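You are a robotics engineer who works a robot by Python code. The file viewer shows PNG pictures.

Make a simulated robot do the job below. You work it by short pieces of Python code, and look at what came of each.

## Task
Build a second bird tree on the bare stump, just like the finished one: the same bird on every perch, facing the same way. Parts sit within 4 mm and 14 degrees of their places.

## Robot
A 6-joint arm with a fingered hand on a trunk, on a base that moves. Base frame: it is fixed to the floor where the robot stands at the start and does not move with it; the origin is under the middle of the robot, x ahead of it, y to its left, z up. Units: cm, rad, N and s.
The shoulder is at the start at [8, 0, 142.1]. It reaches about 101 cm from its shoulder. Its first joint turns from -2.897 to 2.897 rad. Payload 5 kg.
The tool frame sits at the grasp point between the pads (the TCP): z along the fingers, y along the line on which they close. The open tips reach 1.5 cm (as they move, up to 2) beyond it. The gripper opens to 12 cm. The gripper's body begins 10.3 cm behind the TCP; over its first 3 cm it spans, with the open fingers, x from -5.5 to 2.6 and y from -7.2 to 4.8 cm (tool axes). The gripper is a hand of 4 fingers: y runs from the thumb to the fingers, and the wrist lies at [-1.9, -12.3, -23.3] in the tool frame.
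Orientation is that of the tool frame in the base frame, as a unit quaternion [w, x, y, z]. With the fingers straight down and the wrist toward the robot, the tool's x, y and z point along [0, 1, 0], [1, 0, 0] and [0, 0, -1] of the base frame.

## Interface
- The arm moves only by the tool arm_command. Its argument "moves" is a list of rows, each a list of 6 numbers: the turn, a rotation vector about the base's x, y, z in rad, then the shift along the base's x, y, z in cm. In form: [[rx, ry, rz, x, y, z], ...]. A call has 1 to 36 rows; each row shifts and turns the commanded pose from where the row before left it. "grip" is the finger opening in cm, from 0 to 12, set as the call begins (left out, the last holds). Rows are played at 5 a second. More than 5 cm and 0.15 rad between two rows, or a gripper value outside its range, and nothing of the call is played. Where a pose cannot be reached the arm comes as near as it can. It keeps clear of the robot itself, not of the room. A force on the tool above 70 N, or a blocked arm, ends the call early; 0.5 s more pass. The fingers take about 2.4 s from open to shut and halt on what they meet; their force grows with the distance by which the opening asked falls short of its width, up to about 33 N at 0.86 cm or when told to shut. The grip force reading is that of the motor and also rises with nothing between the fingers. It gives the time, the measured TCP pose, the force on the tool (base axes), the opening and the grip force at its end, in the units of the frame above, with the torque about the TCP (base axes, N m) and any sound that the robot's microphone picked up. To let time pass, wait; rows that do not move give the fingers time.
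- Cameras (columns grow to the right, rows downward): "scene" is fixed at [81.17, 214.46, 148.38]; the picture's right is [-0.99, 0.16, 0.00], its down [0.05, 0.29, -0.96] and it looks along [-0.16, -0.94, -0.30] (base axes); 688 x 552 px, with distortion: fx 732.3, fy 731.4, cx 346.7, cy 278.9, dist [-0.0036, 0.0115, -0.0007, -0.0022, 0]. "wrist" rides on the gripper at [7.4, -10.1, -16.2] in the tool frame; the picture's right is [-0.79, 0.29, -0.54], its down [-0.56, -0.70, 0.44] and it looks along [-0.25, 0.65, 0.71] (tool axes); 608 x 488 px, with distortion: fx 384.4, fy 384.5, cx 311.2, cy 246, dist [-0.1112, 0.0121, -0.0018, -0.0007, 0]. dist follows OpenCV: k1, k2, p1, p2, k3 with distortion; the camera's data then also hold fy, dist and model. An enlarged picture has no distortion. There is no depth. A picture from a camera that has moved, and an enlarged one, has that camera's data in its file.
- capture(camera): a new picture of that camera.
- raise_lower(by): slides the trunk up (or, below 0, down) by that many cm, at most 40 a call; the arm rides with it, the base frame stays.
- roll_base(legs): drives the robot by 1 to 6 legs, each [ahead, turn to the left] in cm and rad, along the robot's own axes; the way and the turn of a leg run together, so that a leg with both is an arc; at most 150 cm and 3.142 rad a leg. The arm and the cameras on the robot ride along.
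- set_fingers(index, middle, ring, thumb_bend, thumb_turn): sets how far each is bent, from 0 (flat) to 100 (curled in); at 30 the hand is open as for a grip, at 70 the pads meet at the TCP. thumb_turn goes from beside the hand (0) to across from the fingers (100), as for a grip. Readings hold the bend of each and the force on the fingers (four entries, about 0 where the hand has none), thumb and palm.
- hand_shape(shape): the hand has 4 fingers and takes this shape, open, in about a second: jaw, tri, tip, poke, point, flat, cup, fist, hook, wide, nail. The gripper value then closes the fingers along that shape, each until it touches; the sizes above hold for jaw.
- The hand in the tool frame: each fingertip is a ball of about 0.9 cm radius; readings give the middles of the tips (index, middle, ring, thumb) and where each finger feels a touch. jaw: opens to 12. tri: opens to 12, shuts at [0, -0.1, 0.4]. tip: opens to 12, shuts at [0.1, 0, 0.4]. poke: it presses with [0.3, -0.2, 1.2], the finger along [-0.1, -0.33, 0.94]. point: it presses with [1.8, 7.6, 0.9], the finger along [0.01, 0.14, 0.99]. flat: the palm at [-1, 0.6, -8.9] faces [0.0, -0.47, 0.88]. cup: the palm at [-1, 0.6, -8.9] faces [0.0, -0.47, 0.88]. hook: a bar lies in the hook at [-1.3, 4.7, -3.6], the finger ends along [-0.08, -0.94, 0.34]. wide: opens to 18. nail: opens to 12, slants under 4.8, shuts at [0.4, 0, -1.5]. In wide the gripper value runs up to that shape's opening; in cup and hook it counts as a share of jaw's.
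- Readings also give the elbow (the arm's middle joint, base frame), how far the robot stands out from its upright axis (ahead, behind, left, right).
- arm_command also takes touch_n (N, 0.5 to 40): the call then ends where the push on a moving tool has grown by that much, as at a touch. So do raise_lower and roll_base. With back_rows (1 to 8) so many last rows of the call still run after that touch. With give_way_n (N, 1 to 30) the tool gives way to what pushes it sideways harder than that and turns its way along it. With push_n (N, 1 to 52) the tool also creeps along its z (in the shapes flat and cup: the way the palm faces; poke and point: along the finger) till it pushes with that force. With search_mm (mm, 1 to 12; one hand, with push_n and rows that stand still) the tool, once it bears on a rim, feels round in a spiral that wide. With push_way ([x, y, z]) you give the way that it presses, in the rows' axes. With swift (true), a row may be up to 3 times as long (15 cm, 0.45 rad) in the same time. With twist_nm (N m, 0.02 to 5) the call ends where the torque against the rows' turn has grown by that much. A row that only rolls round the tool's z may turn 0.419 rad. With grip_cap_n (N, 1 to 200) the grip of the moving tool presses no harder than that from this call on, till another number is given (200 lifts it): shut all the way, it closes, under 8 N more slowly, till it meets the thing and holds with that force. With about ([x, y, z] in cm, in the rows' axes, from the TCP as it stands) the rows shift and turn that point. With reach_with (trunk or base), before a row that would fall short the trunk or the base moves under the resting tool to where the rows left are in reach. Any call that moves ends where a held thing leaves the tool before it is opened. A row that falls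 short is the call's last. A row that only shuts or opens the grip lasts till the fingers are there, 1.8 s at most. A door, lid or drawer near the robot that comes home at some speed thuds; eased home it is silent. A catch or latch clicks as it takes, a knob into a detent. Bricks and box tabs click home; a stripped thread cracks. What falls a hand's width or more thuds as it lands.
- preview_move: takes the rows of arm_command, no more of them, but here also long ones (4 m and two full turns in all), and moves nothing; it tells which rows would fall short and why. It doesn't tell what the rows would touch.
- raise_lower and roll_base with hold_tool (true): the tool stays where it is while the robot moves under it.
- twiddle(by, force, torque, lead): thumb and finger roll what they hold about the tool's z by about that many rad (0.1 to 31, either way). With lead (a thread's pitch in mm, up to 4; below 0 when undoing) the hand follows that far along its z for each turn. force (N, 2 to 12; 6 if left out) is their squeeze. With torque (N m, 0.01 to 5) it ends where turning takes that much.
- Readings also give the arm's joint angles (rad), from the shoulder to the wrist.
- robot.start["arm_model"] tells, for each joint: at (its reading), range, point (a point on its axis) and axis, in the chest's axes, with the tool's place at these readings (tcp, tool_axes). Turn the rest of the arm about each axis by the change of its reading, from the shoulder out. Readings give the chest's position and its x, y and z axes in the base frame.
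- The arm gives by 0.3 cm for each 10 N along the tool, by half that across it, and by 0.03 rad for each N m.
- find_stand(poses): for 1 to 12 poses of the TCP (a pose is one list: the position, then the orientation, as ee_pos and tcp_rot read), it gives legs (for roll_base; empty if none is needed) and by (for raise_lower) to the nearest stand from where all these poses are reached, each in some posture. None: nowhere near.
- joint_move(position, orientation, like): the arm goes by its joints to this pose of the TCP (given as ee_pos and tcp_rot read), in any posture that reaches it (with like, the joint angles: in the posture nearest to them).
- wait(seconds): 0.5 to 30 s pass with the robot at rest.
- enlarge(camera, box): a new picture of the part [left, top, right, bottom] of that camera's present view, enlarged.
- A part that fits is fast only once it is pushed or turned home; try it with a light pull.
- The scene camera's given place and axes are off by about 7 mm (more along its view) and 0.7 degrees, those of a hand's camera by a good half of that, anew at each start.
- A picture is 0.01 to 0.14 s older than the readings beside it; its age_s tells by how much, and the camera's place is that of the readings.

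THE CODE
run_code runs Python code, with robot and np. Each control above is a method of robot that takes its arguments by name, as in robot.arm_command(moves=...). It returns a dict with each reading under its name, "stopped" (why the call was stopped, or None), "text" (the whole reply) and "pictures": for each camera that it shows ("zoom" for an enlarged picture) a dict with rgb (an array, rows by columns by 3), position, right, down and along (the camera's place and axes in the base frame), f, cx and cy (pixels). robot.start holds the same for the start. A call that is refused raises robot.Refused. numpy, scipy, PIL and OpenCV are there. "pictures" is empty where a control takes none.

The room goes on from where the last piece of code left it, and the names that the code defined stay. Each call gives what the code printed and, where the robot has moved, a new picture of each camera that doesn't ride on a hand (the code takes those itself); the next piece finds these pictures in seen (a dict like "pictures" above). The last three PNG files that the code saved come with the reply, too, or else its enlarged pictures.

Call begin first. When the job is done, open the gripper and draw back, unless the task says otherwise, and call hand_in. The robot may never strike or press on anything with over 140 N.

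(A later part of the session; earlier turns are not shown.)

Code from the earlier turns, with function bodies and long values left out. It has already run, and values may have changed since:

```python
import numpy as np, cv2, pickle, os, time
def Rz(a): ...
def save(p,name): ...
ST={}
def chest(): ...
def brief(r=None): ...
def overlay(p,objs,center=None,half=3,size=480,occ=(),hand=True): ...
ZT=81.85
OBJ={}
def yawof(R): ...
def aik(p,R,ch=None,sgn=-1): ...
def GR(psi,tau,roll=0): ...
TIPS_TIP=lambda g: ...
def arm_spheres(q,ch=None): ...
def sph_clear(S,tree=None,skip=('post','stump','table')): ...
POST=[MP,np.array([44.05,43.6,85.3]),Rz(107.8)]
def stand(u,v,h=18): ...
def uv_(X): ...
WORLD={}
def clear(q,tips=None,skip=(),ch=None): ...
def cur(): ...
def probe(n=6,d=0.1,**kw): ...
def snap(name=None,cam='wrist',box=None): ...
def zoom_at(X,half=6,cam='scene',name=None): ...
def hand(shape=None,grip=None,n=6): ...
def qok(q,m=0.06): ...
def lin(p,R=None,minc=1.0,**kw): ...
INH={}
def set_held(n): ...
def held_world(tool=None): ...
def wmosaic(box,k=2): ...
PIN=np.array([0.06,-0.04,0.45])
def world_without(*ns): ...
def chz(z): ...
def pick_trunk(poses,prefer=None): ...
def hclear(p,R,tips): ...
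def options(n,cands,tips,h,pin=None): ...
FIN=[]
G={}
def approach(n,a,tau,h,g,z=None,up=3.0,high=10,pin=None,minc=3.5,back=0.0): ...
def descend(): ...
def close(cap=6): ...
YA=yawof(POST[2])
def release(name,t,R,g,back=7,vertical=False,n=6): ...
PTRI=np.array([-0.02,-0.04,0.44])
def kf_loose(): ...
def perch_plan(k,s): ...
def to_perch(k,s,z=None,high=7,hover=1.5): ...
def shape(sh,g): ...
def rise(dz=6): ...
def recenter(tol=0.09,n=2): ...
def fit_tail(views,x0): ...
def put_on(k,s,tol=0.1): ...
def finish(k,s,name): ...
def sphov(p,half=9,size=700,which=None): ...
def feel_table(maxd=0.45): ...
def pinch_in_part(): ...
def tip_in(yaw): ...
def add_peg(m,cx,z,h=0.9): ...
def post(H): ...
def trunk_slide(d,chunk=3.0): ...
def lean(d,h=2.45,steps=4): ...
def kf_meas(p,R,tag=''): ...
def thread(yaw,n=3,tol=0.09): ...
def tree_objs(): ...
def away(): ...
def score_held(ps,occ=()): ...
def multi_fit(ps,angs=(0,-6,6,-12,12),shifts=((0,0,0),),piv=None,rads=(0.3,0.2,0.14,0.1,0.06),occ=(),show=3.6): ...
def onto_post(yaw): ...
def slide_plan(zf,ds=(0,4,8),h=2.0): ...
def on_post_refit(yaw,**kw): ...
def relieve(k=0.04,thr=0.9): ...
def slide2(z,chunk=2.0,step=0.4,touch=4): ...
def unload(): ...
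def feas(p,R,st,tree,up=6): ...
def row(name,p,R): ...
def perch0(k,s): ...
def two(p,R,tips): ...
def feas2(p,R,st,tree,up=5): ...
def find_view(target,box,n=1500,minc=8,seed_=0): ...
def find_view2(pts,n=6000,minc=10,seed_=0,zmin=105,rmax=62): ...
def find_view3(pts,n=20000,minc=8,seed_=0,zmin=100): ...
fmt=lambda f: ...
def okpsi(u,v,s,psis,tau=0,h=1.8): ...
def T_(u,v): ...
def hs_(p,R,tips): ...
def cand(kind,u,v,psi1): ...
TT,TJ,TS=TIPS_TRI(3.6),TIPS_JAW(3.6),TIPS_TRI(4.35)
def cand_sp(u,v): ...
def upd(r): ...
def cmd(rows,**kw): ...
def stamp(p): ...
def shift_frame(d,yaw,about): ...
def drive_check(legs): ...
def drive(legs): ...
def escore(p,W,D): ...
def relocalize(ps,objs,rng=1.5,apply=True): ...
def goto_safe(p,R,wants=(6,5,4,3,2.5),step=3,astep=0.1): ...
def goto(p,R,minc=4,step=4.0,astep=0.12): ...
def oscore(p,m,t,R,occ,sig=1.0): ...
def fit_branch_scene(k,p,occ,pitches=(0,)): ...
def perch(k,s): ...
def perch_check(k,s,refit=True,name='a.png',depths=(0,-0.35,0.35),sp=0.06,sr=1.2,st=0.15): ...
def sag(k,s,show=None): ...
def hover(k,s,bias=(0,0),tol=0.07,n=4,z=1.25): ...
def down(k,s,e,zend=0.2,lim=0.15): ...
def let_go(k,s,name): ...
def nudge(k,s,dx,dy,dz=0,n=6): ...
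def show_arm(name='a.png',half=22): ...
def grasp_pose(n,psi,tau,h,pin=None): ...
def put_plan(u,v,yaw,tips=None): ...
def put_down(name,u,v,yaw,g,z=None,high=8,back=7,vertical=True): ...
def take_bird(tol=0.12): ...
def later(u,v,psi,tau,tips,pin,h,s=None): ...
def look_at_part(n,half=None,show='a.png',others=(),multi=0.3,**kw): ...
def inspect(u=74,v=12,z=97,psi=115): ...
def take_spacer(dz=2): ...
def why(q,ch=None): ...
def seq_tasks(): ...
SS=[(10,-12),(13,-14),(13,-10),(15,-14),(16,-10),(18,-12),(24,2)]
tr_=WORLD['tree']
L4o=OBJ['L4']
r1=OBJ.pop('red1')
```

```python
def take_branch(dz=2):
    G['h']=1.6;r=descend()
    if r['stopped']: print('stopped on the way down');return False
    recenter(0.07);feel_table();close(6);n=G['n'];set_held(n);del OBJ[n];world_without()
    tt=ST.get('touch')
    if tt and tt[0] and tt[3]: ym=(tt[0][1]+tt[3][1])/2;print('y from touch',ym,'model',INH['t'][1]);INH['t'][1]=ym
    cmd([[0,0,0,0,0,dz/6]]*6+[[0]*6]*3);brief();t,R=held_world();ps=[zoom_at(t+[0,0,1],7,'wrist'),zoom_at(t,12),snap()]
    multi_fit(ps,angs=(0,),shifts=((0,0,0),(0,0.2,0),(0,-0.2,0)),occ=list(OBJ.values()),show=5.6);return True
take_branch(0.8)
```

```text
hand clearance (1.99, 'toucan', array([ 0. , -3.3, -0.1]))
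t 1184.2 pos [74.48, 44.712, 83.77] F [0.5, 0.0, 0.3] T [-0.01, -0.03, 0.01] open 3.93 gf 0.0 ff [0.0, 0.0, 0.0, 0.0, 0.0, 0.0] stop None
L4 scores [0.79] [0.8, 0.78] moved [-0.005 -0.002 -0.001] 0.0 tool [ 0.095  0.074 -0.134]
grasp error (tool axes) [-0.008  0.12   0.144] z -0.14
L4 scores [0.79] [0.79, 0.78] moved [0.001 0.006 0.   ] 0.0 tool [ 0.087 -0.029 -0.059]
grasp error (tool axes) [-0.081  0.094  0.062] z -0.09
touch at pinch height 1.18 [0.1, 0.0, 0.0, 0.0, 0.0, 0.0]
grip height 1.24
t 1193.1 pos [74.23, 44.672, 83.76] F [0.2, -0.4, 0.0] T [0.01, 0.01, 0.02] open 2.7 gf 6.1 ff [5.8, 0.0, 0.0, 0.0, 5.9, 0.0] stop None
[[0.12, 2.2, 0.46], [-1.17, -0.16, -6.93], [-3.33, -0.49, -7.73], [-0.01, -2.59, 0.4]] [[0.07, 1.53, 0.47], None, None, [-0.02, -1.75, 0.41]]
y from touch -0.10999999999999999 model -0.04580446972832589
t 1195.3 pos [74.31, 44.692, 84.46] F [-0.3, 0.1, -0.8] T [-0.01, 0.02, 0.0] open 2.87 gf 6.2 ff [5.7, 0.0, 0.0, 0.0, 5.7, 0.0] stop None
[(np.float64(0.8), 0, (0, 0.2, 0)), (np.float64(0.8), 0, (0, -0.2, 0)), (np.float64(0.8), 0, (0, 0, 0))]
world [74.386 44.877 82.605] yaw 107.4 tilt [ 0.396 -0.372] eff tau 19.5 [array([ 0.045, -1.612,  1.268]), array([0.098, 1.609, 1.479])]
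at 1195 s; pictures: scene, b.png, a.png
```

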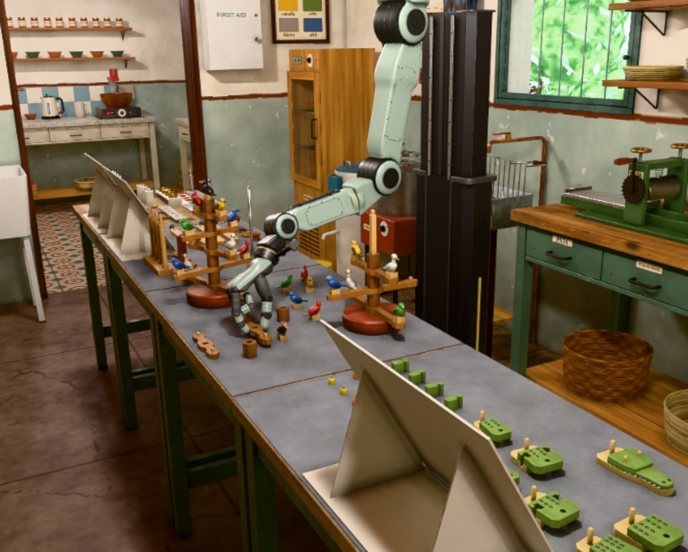

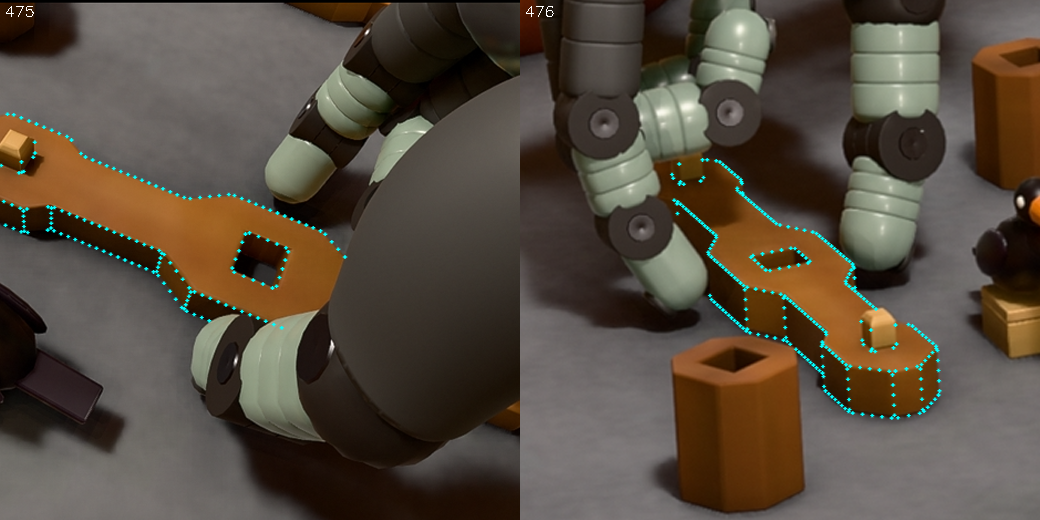

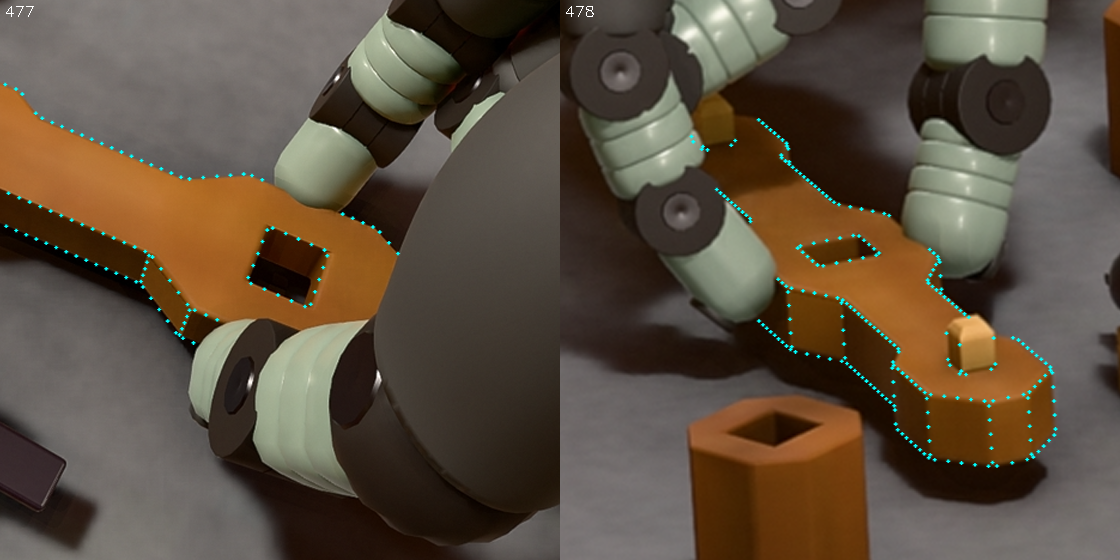

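```python
lin(cur()[0]+Rz(18)@np.array([2.5,-0.3,0]),step=0.8,minc=0.2)
cmd([[0,0,0,0,0,-0.2]]*2+[[0]*6]*2)
for i in range(8):
    r=cmd([[0,0,0,0,0,-0.08]]+[[0]*6]*4)
    if r['mean force'][2]>0.8: break
tt,RR=held_world();print(tt,r['mean force']);cmd([[0,0,0,0,0,0.07]]+[[0]*6]*2)
release('L4',np.r_[tt[:2],ZT],Rz(yawof(RR)),4.2,back=5,vertical=True);kf_loose();ps=look_at_part('L4');world_without();print(uv_(OBJ['L4'][1]))
```

```text
[76.808 45.353 81.836] [-0.26, 0.37, 0.92]
hand tip 4.14 [55.0, 93.0, 95.0, 56.0, 100.0] [[0.04, 3.04, 0.5], [-1.2, -0.43, -5.53], [-3.35, -0.77, -6.63], [-0.05, -3.09, 0.3]]
t 1208.2 pos [76.699, 45.188, 89.42] F [0.0, -0.2, -0.4] T [-0.0, 0.01, -0.02] open 4.14 gf 0.1 ff [0.0, 0.1, 0.0, 0.0, 0.0, 0.0] stop None
L4 scores [0.81] [0.81, 0.82] moved [ 0.009  0.019 -0.02 ] 1.5 tool [0.134 0.083 0.112]
[[87.079 19.413 81.848]]
at 1208 s; pictures: scene, a.png
```

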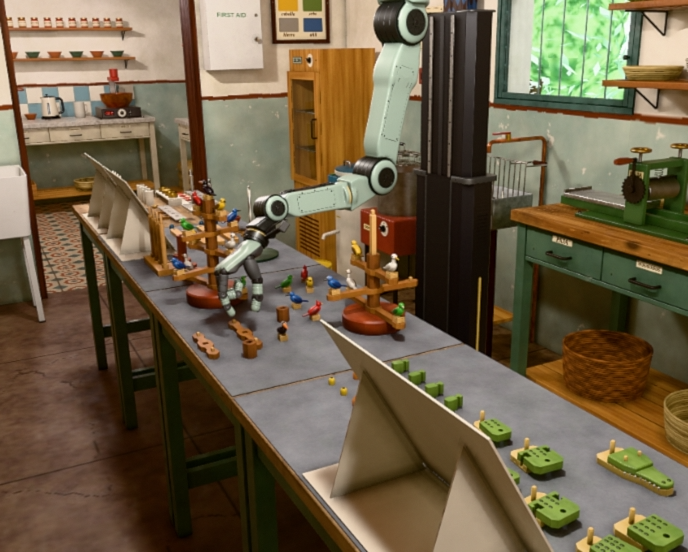

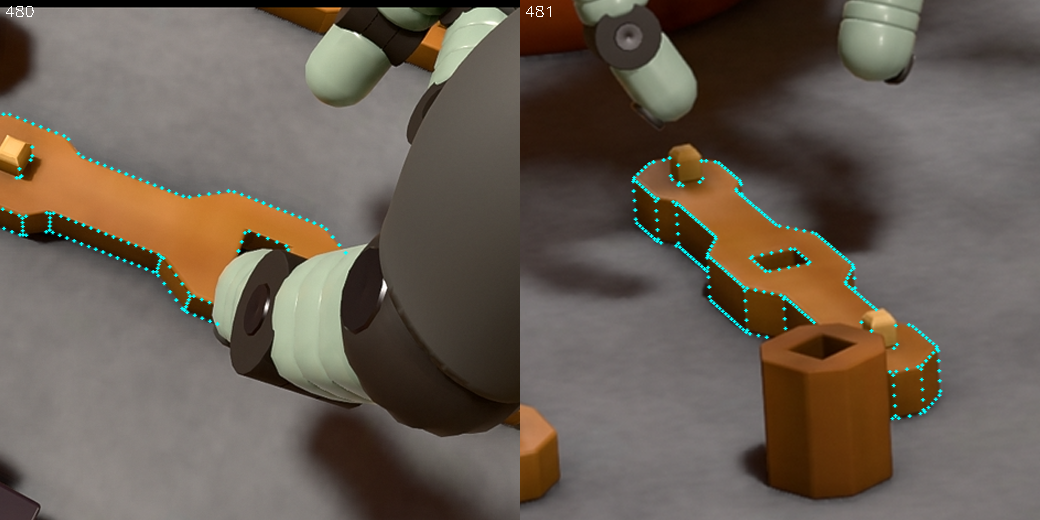

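```python
rise(4);cp,cR=chest();goto(np.r_[cp[:2],0]+cR@np.array([54,2,118]),cR@GR(90,0),minc=3)
def legs_to(u,v,h,back):
    cp,cR=chest();h0=yawof(cR)-18;c=uv_(cp)[0][:2]-back*Rz(h0)[:2,0];d=np.array([u,v])-c;az=np.degrees(np.arctan2(d[1],d[0]))
    return [[-back,0],[0,np.radians(az-h0)],[np.linalg.norm(d),0],[0,np.radians(h-az)]]
legs=legs_to(12.5,-15,10,21);print(np.round(legs,2));drive_check(legs)
```

```text
path clearance 11.4 [array([ 71.,  32., 118.])]
[[-21.     0.  ]
 [  0.    -1.12]
 [ 17.73   0.  ]
 [  0.     1.21]]
clear [(13.327984484230429, 'parts'), (14.288430722829869, 'rod'), (18.072196299520197, 'rod'), (6.833908507063745, 'rod')] end [ 12.5  -15.   155.17] heading 28.000000000000004
at 1211 s; pictures: scene
```

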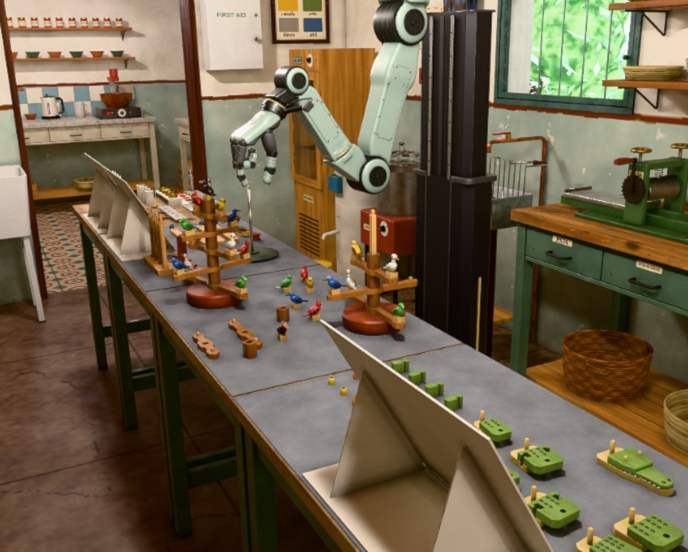

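```python
for lg in legs:
    r=drive([lg])
    if r['stopped']: break
p=snap('a.png')
```

```text
clear [(13.327984484230429, 'parts')] end [  3.449   0.242 155.17 ] heading 22.920831517772193
None [3.25, 1.02, 0.399] [  3.035  -0.001 155.23 ] 23.10064591804566 []
clear [(14.444153092884918, 'rod')] end [  3.035  -0.001 155.23 ] heading -41.11779271547201
  KF jump [ -7.308 -57.949  -0.23 ]
None [2.98, 1.31, -0.735] [  3.202   0.124 155.25 ] -42.18055459454482 []
clear [(19.411042410212954, 'rod')] end [ 12.017 -15.257 155.25 ] heading -42.18055459454482
None [16.22, -10.94, -0.733] [ 12.056 -15.274 155.13 ] -42.066857537612776 []
clear [(6.890910798756684, 'rod')] end [ 12.056 -15.274 155.13 ] heading 27.230749578132706
  KF jump [ 6.153 60.264 -0.04 ]
None [16.37, -10.7, 0.45] [ 12.097 -15.309 155.13 ] 26.10344224368396 []
at 1223 s; pictures: scene, a.png
```

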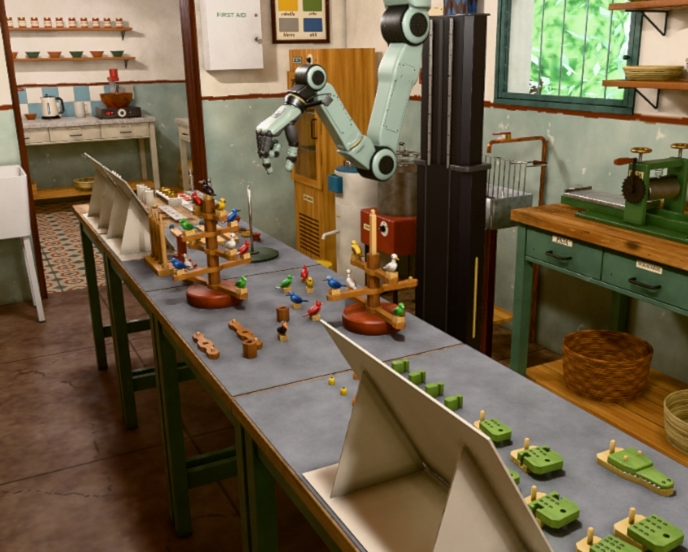

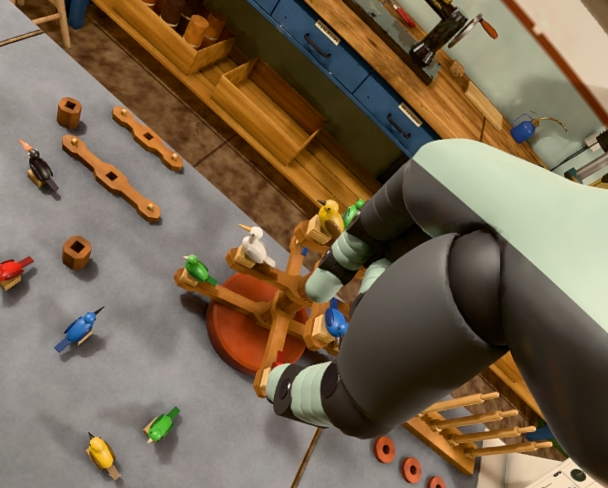

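```python
probe(6);pm=wmosaic([0,80,330,488],2);pw=snap()
objs=[OBJ[k] for k in ('L4','L5','sp1','sp2','blue1','green1','yellow2')]+[o for o in FIN if o[0] is OBJ['L1'][0]]
x=relocalize([pm,pw],objs,rng=2.1)
save(overlay(pm,objs,center=OBJ['sp2'][1]+[5,-7,0],half=27,size=900,occ=objs),'a.png');print(uv_(chest()[0]),yawof(chest()[1]))
```

```text
mosaic id 484 (927, 761, 3)
coarse [37.    0.45 -0.6  -0.6 ]
   fit [(484, 345, 363, 0.33), (484, 297, 309, 0.36), (484, 259, 284, 0.33), (484, 270, 284, 0.29), (484, 88, 88, 0.48), (484, 131, 131, 1.0), (484, 78, 101, 0.72), (484, 356, 447, 0.45), (485, 356, 363, 0.27), (485, 305, 309, 0.29), (485, 273, 284, 0.3), (485, 274, 284, 0.31), (485, 84, 88, 0.27), (485, 131, 131, 0.52), (485, 76, 97, 0.54), (485, 417, 486, 0.36)]
frame shift [ 0.182 -0.644  0.073] [ 0.141  0.014 -0.686]
[[ 11.941 -15.491 155.25 ]] 25.355707381091822
at 1227 s; pictures: scene, a.png
```

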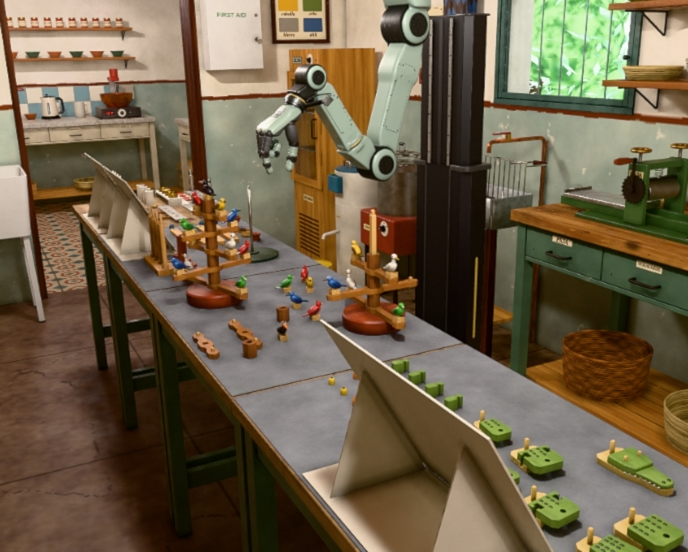

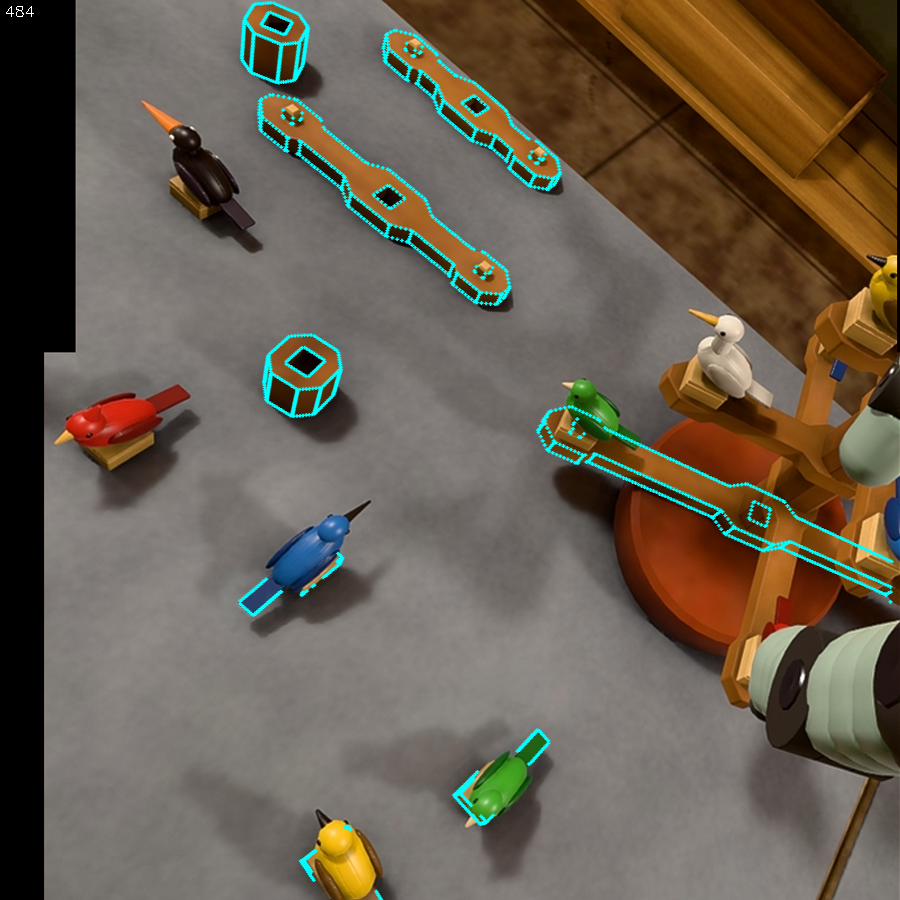

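```python
shape('tri',3.6)
p_,R_=grasp_pose('red1',yawof(OBJ['red1'][2])-4,0,1.42,PTRI);o=pick_trunk([(p_,R_),(p_+[0,0,10],R_)]);print(o)
ps=approach('red1',-4,0,1.42,3.6,z=o[0],up=5.0,high=10,pin=PTRI)
```

```text
hand tri 3.65 [58.0, 58.0, 95.0, 57.0, 100.0] [[1.12, 2.59, 0.54], [-1.13, 2.67, 0.45], [-3.35, -0.77, -6.63], [-0.02, -2.77, 0.29]]
(155.7, 10.1, np.float64(0.63))
path clearance 8.9 [array([58., 37., 94.])]
way down (3.5975936224736156, 'parts')
red1 scores [0.81] [0.75, 0.86] moved [-0.009  0.003 -0.008] -0.3 tool [-0.122  0.029  0.052]
at 1239 s; pictures: scene, a.png
```

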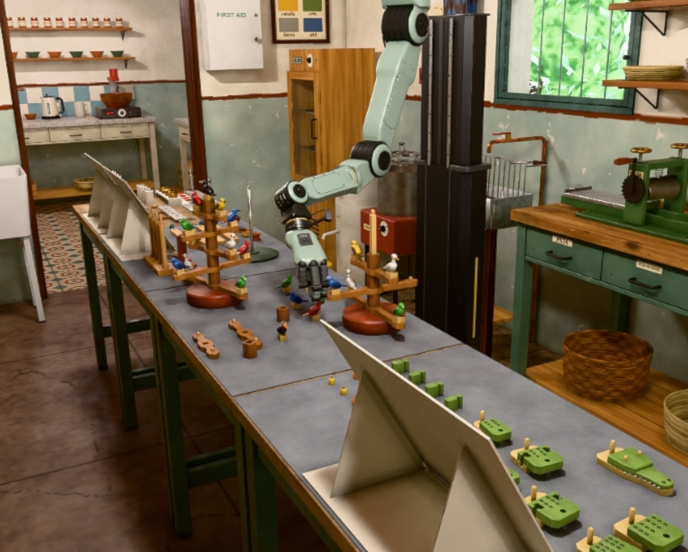

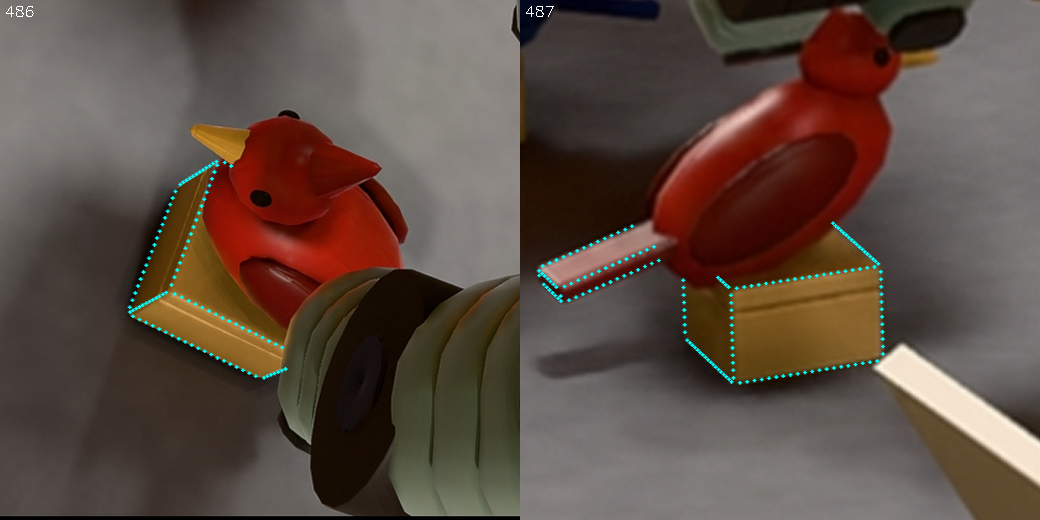

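```python
if take_bird():
    rise(7);inspect(u=58,v=2,z=97,psi=120)
```

```text
hand clearance (3.09, 'sp2', array([-3.4,  0.2, -3.6]))
t 1242.6 pos [58.532, 36.925, 83.73] F [0.3, 0.1, -0.4] T [0.0, 0.02, -0.01] open 3.65 gf 0.0 ff [0.1, 0.0, 0.0, 0.0, 0.1, 0.0] stop None
red1 scores [0.76, 0.68, 0.56, 0.59, 0.69, 0.77, 0.62, 0.69, 0.57] [0.61, 0.91] moved [-0.005 -0.003  0.002] 0.4 tool [ 0.056 -0.017  0.078]
grasp error (tool axes) [-0.069 -0.027 -0.075] z 0.07
[0.1, 0.0, 0.0, 0.0, 0.1, 0.0]
t 1246.7 pos [58.512, 36.925, 83.77] F [0.0, 0.2, 1.1] T [0.0, 0.02, -0.01] open 1.46 gf 5.5 ff [5.2, 1.6, 0.0, 0.0, 5.9, 0.1] stop None
[[1.03, 1.32, 0.54], [-1.16, 1.58, 0.41], [-3.21, -0.49, -7.66], [0.08, -2.02, 0.36]] [[1.03, 0.71, 0.53], [-0.39, 0.94, 0.44], None, [0.18, -1.17, 0.35]]
y from touch -0.17 model -0.01
t 1248.1 pos [58.492, 36.865, 85.27] F [-0.39, 0.7, -0.1] T [0.02, 0.01, -0.01] open 1.46 gf 6.1 ff [5.1, 1.5, 0.0, 0.0, 5.9, 0.0] stop None
[[1.03, 1.32, 0.54], [-1.16, 1.58, 0.41], [-3.21, -0.49, -7.66], [0.08, -2.02, 0.36]] [[0.96, 0.71, 0.44], [-0.51, 1.0, 0.38], None, [0.3, -1.15, 0.37]]
   fit [(490, 60, 62, 0.98), (491, 61, 79, 0.31)]
held: change [ 0.101 -0.034 -0.028  1.569 -1.295 -7.383] scene shift [-0.005 -0.008  0.022] | in tool [ 0.127 -0.184  1.906] | world [58.266 36.675 83.387] yaw -159.77 tilt [-1.585  1.265]
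[array([ 0.605, -1.001,  1.509]), array([-0.894, -0.983,  1.54 ]), array([0.338, 0.956, 1.515])]
path clearance 6.3 [array([57., 28., 94.]), array([55., 20., 97.])]
[(np.float64(0.88), 0), (np.float64(0.81), -0.3), (np.float64(0.58), 0.3)] [ 0.06  0.03 -0.07  3.46  0.94 -2.13 -0.12 -0.02  0.13] [ 0.203 -0.217  1.836] [array([ 0.61 , -1.035,  1.444]), array([-0.955, -0.986,  1.436]), array([0.257, 1.023, 1.371])]
at 1256 s; pictures: scene, b.png, a.png
```

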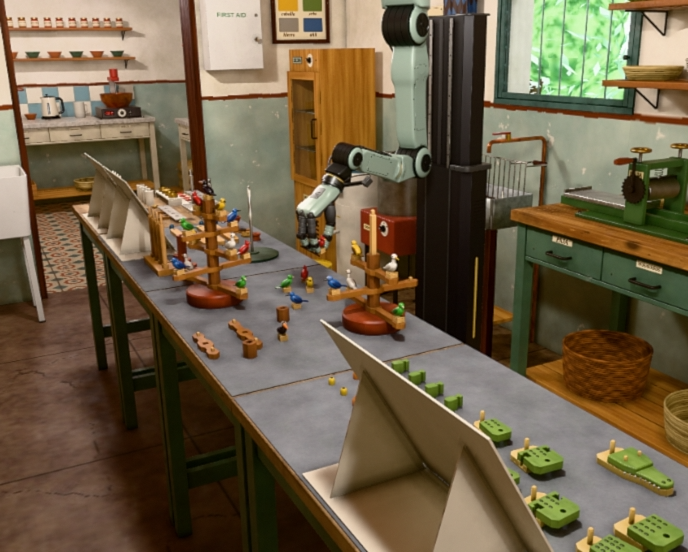

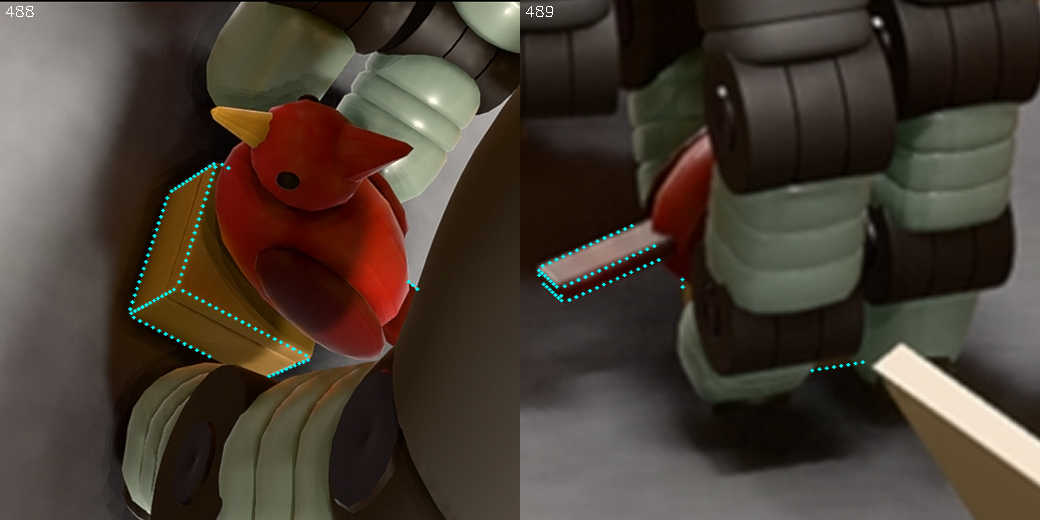

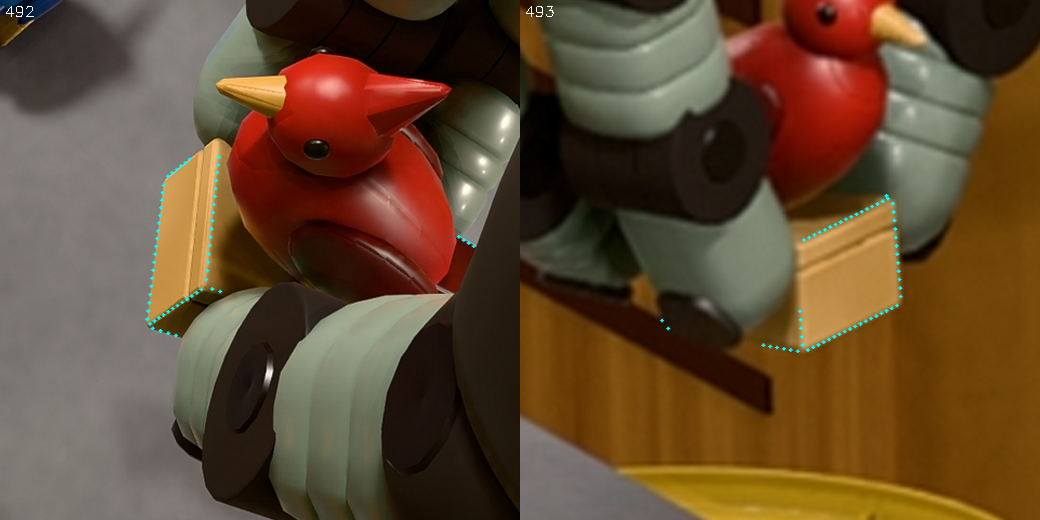

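```python
o=perch_plan(2,1);to_perch(2,1,155.7);ps=perch_check(2,1,sp=0.1,sr=2);print(ST['finger forces'])
```

```text
psi -177 hand [(0.5, 'L2'), (1.61, 'L2'), (3.85, 'L2'), (4.13, 'post')]
trunk (155.7, 13.6, np.float64(0.31))
path clearance 3.1 [array([ 41.,  46., 126.]), array([ 34.,  41., 101.])]
branch pitch -0.20 dyaw 0.01 shift [ 0.023 -0.015  0.014] score 0.68
scores [np.float64(0.66), np.float64(0.64), np.float64(0.55)] [0.61, 0.78, 0.62, 0.64] in-hand [-0.04 -0.04  0.03 -2.35 -0.43 -0.9 ] tool [-0.216  0.164  0.104] 
 offset in perch axes [ 0.254 -0.226  1.554] dyaw 0.5 tilt [-0.6 -2.1]
[5.2, 1.5, 0.0, 0.1, 5.6, 0.1]
at 1267 s; pictures: scene, a.png
```

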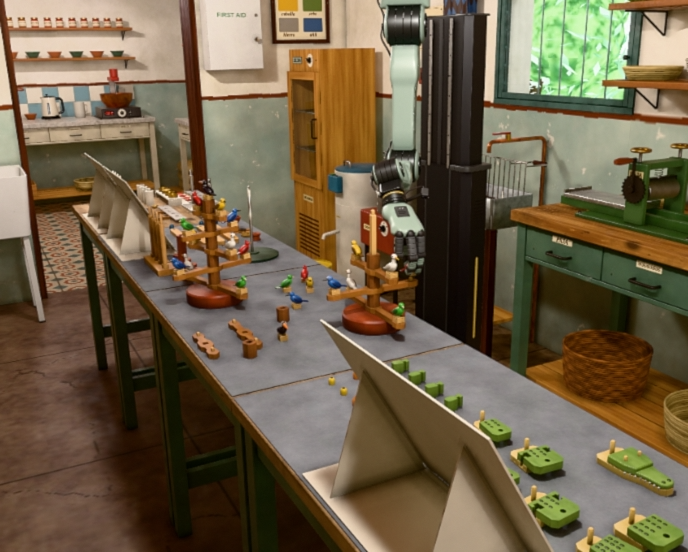

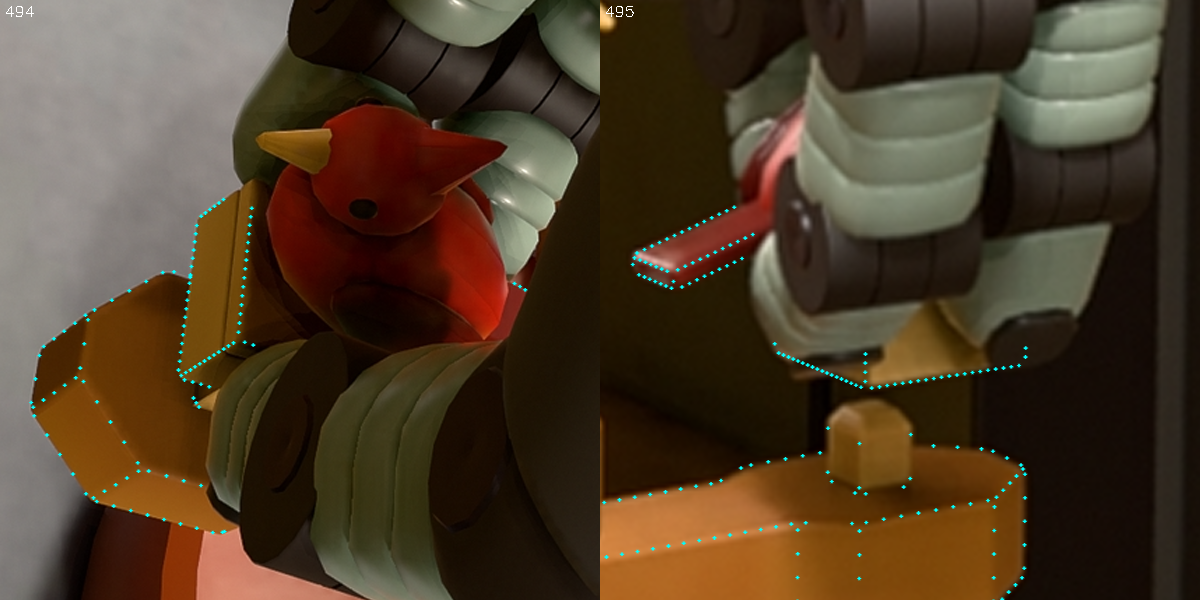

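```python
e=hover(2,1,(0.02,0));print(e)
if np.linalg.norm(e[:2])<0.12: print(down(2,1,e))
```

```text
scores [np.float64(0.67)] [0.62, 0.75, 0.56, 0.76] in-hand [-0.   -0.   -0.01 -0.08  0.41 -0.27] tool [ 0.01  -0.041  0.036] 
 offset in perch axes [0.026 0.048 1.293] dyaw 0.1 tilt [ 0.5 -0.1]
[0.006 0.048 0.043]
z 0.88 F perch [ 0.1 -0.3 -0.1] sag (0.0, 0.05, 0.72) [5.2, 1.6, 5.9]
z 0.71 F perch [0.1 0.1 0.4] sag (0.0, 0.01, 0.71) [4.7, 1.5, 5.7]
z 0.54 F perch [ 0.1 -0.   0.1] sag (-0.05, -0.24, 0.69) [4.7, 1.6, 5.6]
z 0.37 F perch [ 0.3  0.1 -0. ] sag (-0.02, -0.16, 0.68) [4.5, 1.8, 5.7]
z 0.20 F perch [ 0.2  0.1 -0.1] sag (-0.01, -0.14, 0.7) [4.6, 1.8, 5.7]
True
at 1275 s; pictures: scene, b.png, a.png
```

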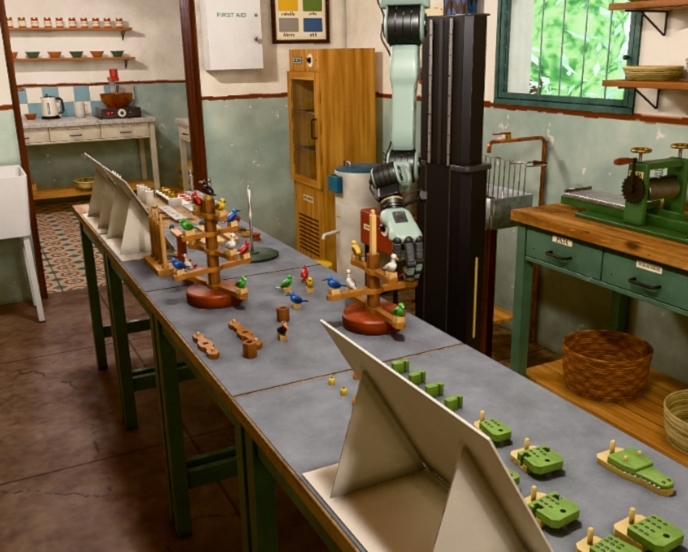

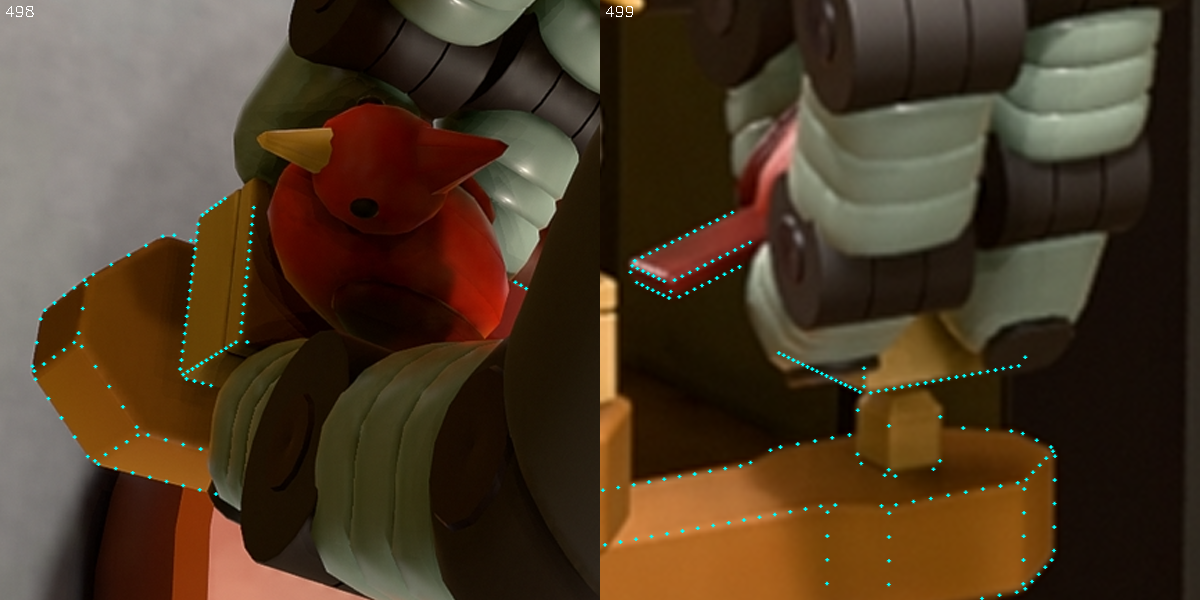

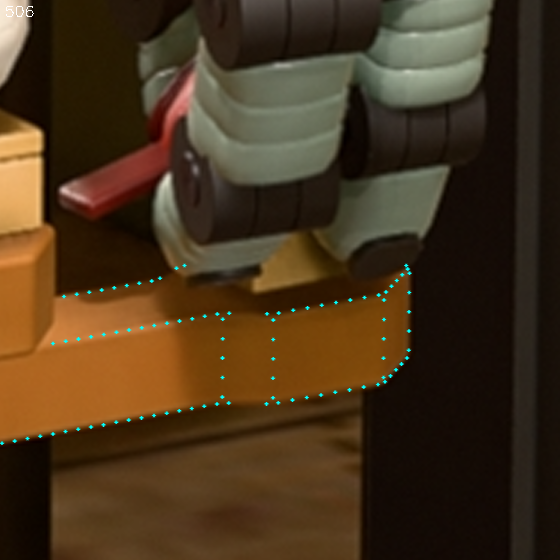

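```python
def let_go(k,s,name,g=3.9,back=7):
    release(name,*perch(k,s),g,back=back,vertical=True);kf_loose()
    if k<6: fit_branch_scene(k,zoom_at(OBJ['L%d'%k][1],13),[o for kk,o in OBJ.items() if kk!='L%d'%k and np.linalg.norm(o[1]-POST[1])<40],(0,-1.5,1.5));OBJ[name][1]=perch(k,s)[0]
    ps=look_at_part(name,sz=0.3,others=[OBJ['L%d'%k]] if k<6 else [POST]);tp,Rp=perch(k,s);print('seated at',Rp.T@(OBJ[name][1]-tp),'dyaw %.1f'%((yawof(OBJ[name][2])-yawof(Rp)+180)%360-180));world_without()
nudge(2,1,0,0,-0.1);let_go(2,1,'b2+',4.1)
```

```text
z 0.09 F perch [-0.1 -0.   0.1] sag (0.0, -0.13, 0.71)
hand tri 4.17 [56.0, 56.0, 95.0, 56.0, 100.0] [[1.23, 2.92, 0.46], [-1.14, 2.96, 0.42], [-3.32, -0.97, -6.63], [-0.09, -3.06, 0.34]]
t 1281.2 pos [34.175, 40.507, 101.24] F [-1.0, -0.09, 0.4] T [-0.0, -0.02, 0.01] open 4.17 gf 0.0 ff [0.0, 0.0, 0.1, 0.0, 0.0, 0.0] stop None
branch pitch -0.22 dyaw -0.30 shift [ 0.03  -0.016  0.014] score 0.69
b2+ scores [0.66, 0.62, 0.62, 0.62, 0.81, 0.57, 0.66, 0.81, 0.78] [0.77, 0.85] moved [ 0.005 -0.025  0.027] 1.1 tool [-0.162  0.141  0.202]
seated at [0.003 0.025 0.027] dyaw 1.4
at 1281 s; pictures: scene, a.png
```

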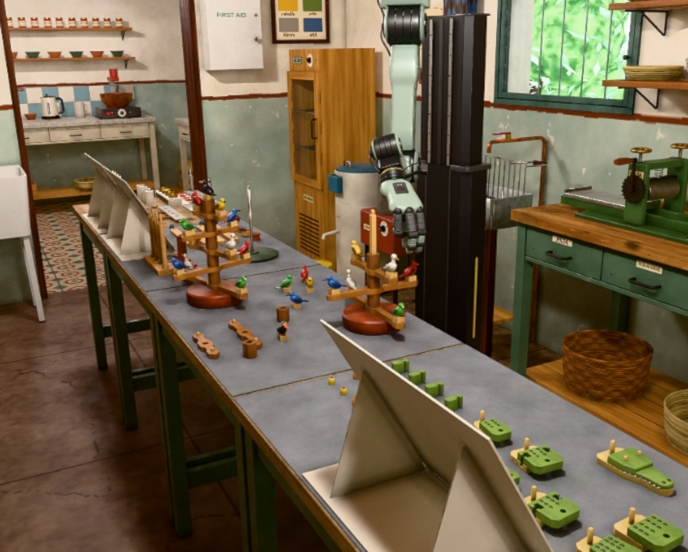

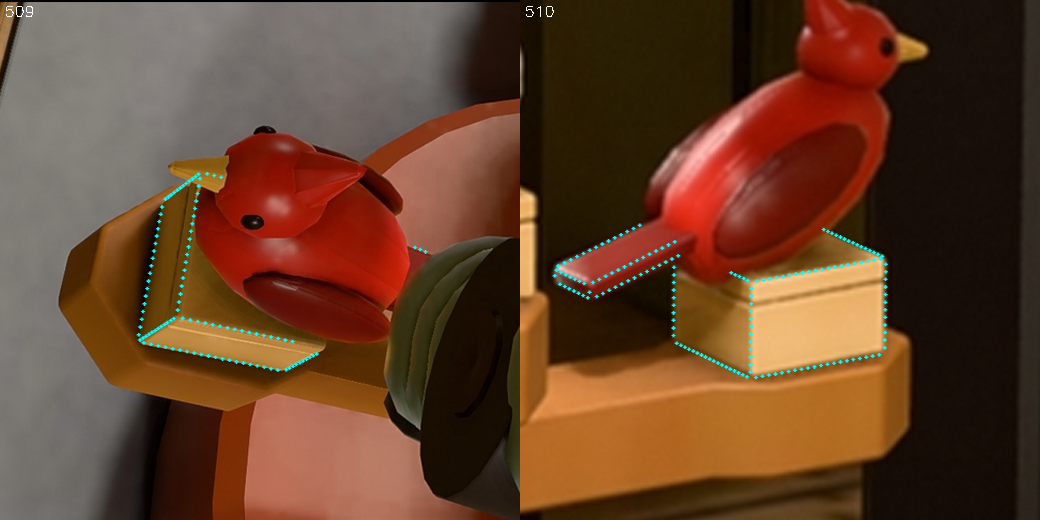

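```python
lin(cur()[0]+Rz(18)@np.array([-2,-3,6]),minc=2);print(clear(ST['joint angles']))
goto(Rz(18)@np.array([60,4,104]),GR(140,0),minc=3);hand(grip=3.6,n=4)
CURN='toucan';world_without('toucan');stn=(np.r_[chest()[0][:2],0],chest()[1])
for a in (0,3,6):
    p_,R_=grasp_pose('toucan',yawof(OBJ['toucan'][2])+a,0,1.42,PTRI);print(a,two(p_,R_,TT),feas2(p_,R_,stn,WORLD['tree'],8))
    for zt in (143,146,149,152): print('   ',zt,[(lambda q:(round(sph_clear(arm_spheres(q,chz(zt)),WORLD['tree'],skip=('post',))[0],1),round(float(q[3]),2),round(float(q[5]),2)) if qok(q) else None)(aik(p_+[0,0,dz],R_,chz(zt))) for dz in (0,5,9)])
world_without()
```

```text
(6.796485880079778, 'parts')
path clearance 5.3 [array([ 41.,  33., 113.]), array([ 56.,  22., 104.])]
hand tri 3.7 [58.0, 58.0, 95.0, 57.0, 100.0] [[1.15, 2.72, 0.48], [-1.12, 2.68, 0.34], [-3.32, -0.97, -6.63], [0.05, -2.8, 0.37]]
0 [(1.42, 'b2-'), (1.8, 'L4'), (4.68, 'L2')] (148, 3.9, (55.0, 18.0, 102.0), 0.22)
    143 [(1.5, 0.86, -1.07), (4.1, 1.04, -1.21), (4.9, 1.15, -1.31)]
    146 [(2.8, 0.71, -0.97), (4.2, 0.94, -1.13), (5.1, 1.07, -1.24)]
    149 [(4.0, 0.49, -0.84), (4.3, 0.82, -1.04), (5.4, 0.97, -1.16)]
    152 [None, (4.5, 0.65, -0.93), (5.6, 0.86, -1.07)]
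3 [(1.64, 'b2-'), (1.83, 'L4'), (4.82, 'L2')] (148, 3.7, (55.0, 18.0, 102.0), 0.26)
    143 [(1.5, 0.89, -1.05), (4.1, 1.06, -1.19), (5.3, 1.17, -1.3)]
    146 [(2.7, 0.75, -0.95), (4.6, 0.96, -1.11), (5.6, 1.09, -1.22)]
    149 [(4.3, 0.54, -0.83), (4.7, 0.84, -1.02), (5.8, 1.0, -1.14)]
    152 [None, (4.9, 0.69, -0.91), (6.0, 0.89, -1.05)]
6 [(1.88, 'L4'), (1.89, 'b2-'), (4.98, 'L2')] (148, 3.6, (55.0, 18.0, 102.0), 0.29)
    143 [(1.5, 0.91, -1.03), (4.2, 1.08, -1.18), (5.8, 1.18, -1.28)]
    146 [(2.7, 0.77, -0.93), (5.1, 0.98, -1.09), (6.0, 1.11, -1.2)]
    149 [(4.2, 0.58, -0.81), (5.2, 0.87, -1.0), (6.2, 1.02, -1.12)]
    152 [None, (5.3, 0.72, -0.9), (6.4, 0.91, -1.03)]
at 1286 s; pictures: scene
```

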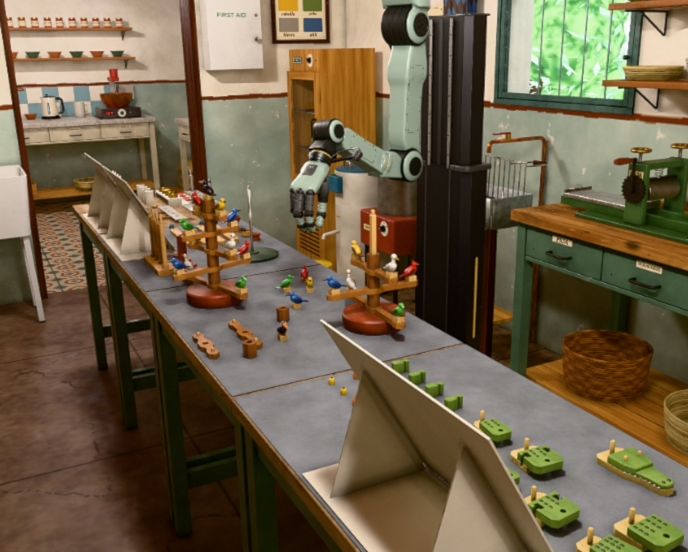

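```python
ps=approach('toucan',3,0,1.42,3.6,z=148.6,up=5.5,high=12,pin=PTRI,minc=3);print(ST['chest position'],ST['joint angles'],why(ST['joint angles']))
z=zoom_at(OBJ['b2-'][1]+[0,0,6],18,name='b.png')
```

```text
path clearance 8.3 [array([ 68.,  49., 102.])]
way down (3.8169388031453373, 'parts')
toucan scores [0.74] [0.7, 0.79] moved [ 0.141  0.012 -0.027] 1.1 tool [-0.025  0.143  0.04 ]
[16.064, -10.963, 148.88] [-0.552, 0.632, 0.0, 0.88, -0.469, -1.044, 0.848] [('hand', 81, 3.8, array([75., 26., 96.]), array([70., 27., 96.])), ('arm', 20, 4.8, array([ 63.,  20., 113.]), array([ 56.,  27., 110.]))]
at 1295 s; pictures: scene, a.png, b.png
```

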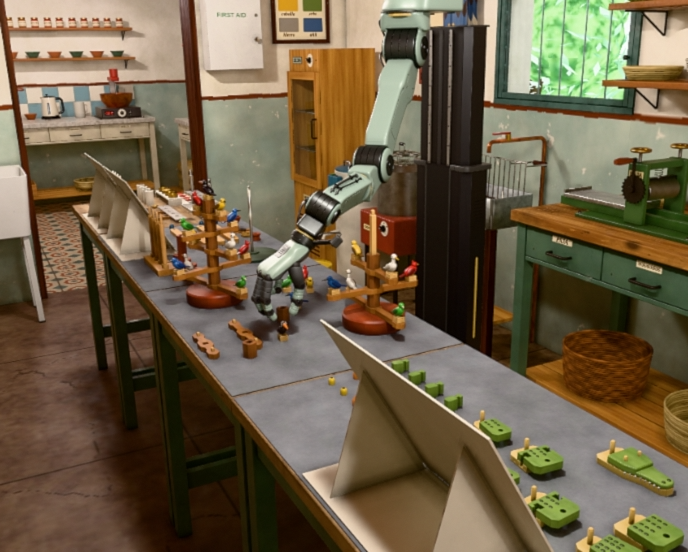

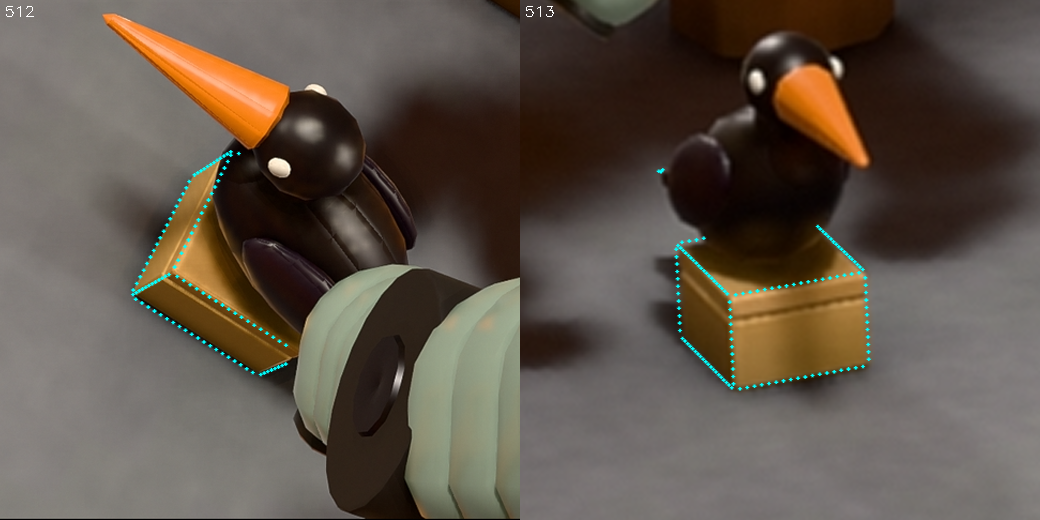

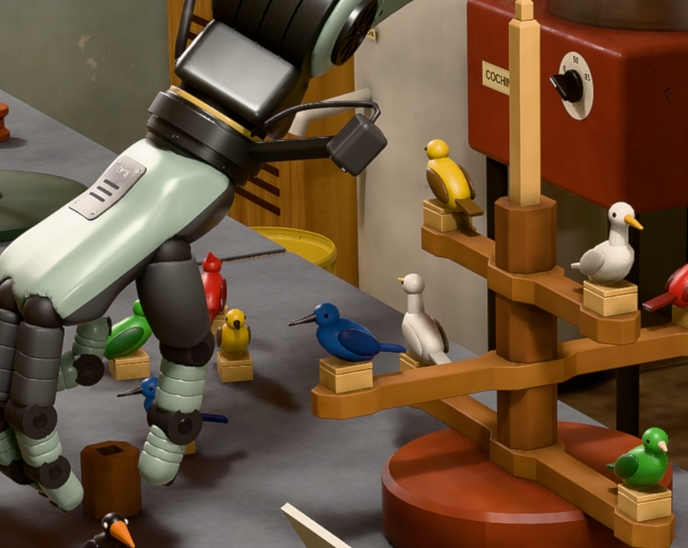

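```python
G['a']=2;take_bird()
```

```text
hand clearance (1.7, 'L4', array([ 1.2,  3.7, -0.8]))
t 1298.7 pos [67.885, 48.696, 83.83] F [0.3, 0.5, -0.1] T [-0.01, 0.01, -0.02] open 3.72 gf 0.1 ff [0.1, 0.0, 0.0, 0.1, 0.0, 0.0] stop None
toucan scores [0.73] [0.67, 0.79] moved [ 0.015  0.007 -0.014] 0.1 tool [ 0.048  0.056 -0.121]
grasp error (tool axes) [0.027 0.041 0.106] z -0.11
[0.1, 0.0, 0.0, 0.1, 0.0, 0.0]
t 1303.0 pos [67.895, 48.696, 83.87] F [0.29, -0.6, 1.6] T [-0.02, -0.01, -0.01] open 1.45 gf 6.0 ff [3.5, 2.7, 0.1, 0.1, 5.9, 0.0] stop None
[[1.06, 1.34, 0.55], [-1.03, 1.59, 0.54], [-3.29, -0.46, -7.85], [-0.01, -2.13, 0.26]] [[1.01, 0.55, 0.53], [-0.97, 0.77, 0.48], None, [0.12, -1.34, 0.39]]
y from touch -0.34 model -0.08
t 1304.3 pos [67.717, 48.888, 85.17] F [-0.0, -0.1, 0.0] T [0.02, -0.02, 0.01] open 1.45 gf 6.4 ff [3.3, 2.6, 0.0, 0.0, 5.7, 0.1] stop None
[[1.06, 1.34, 0.55], [-1.03, 1.59, 0.54], [-3.29, -0.46, -7.85], [-0.01, -2.13, 0.26]] [[1.01, 0.55, 0.46], [-0.94, 0.8, 0.51], None, [0.04, -1.29, 0.37]]
   fit [(517, 57, 57, 0.36), (518, 60, 61, 0.26)]
held: change [-0.006 -0.036  0.036  0.84   1.051 -7.874] scene shift [-0.07   0.028 -0.059] | in tool [-0.034 -0.313  1.793] | world [67.649 48.834 83.293] yaw 112.56 tilt [ 1.157 -0.696]
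[array([ 0.973, -0.95 ,  1.328]), array([-0.993, -0.995,  1.316]), array([0.202, 0.983, 1.406])]
at 1304 s; pictures: scene, b.png, a.png
```

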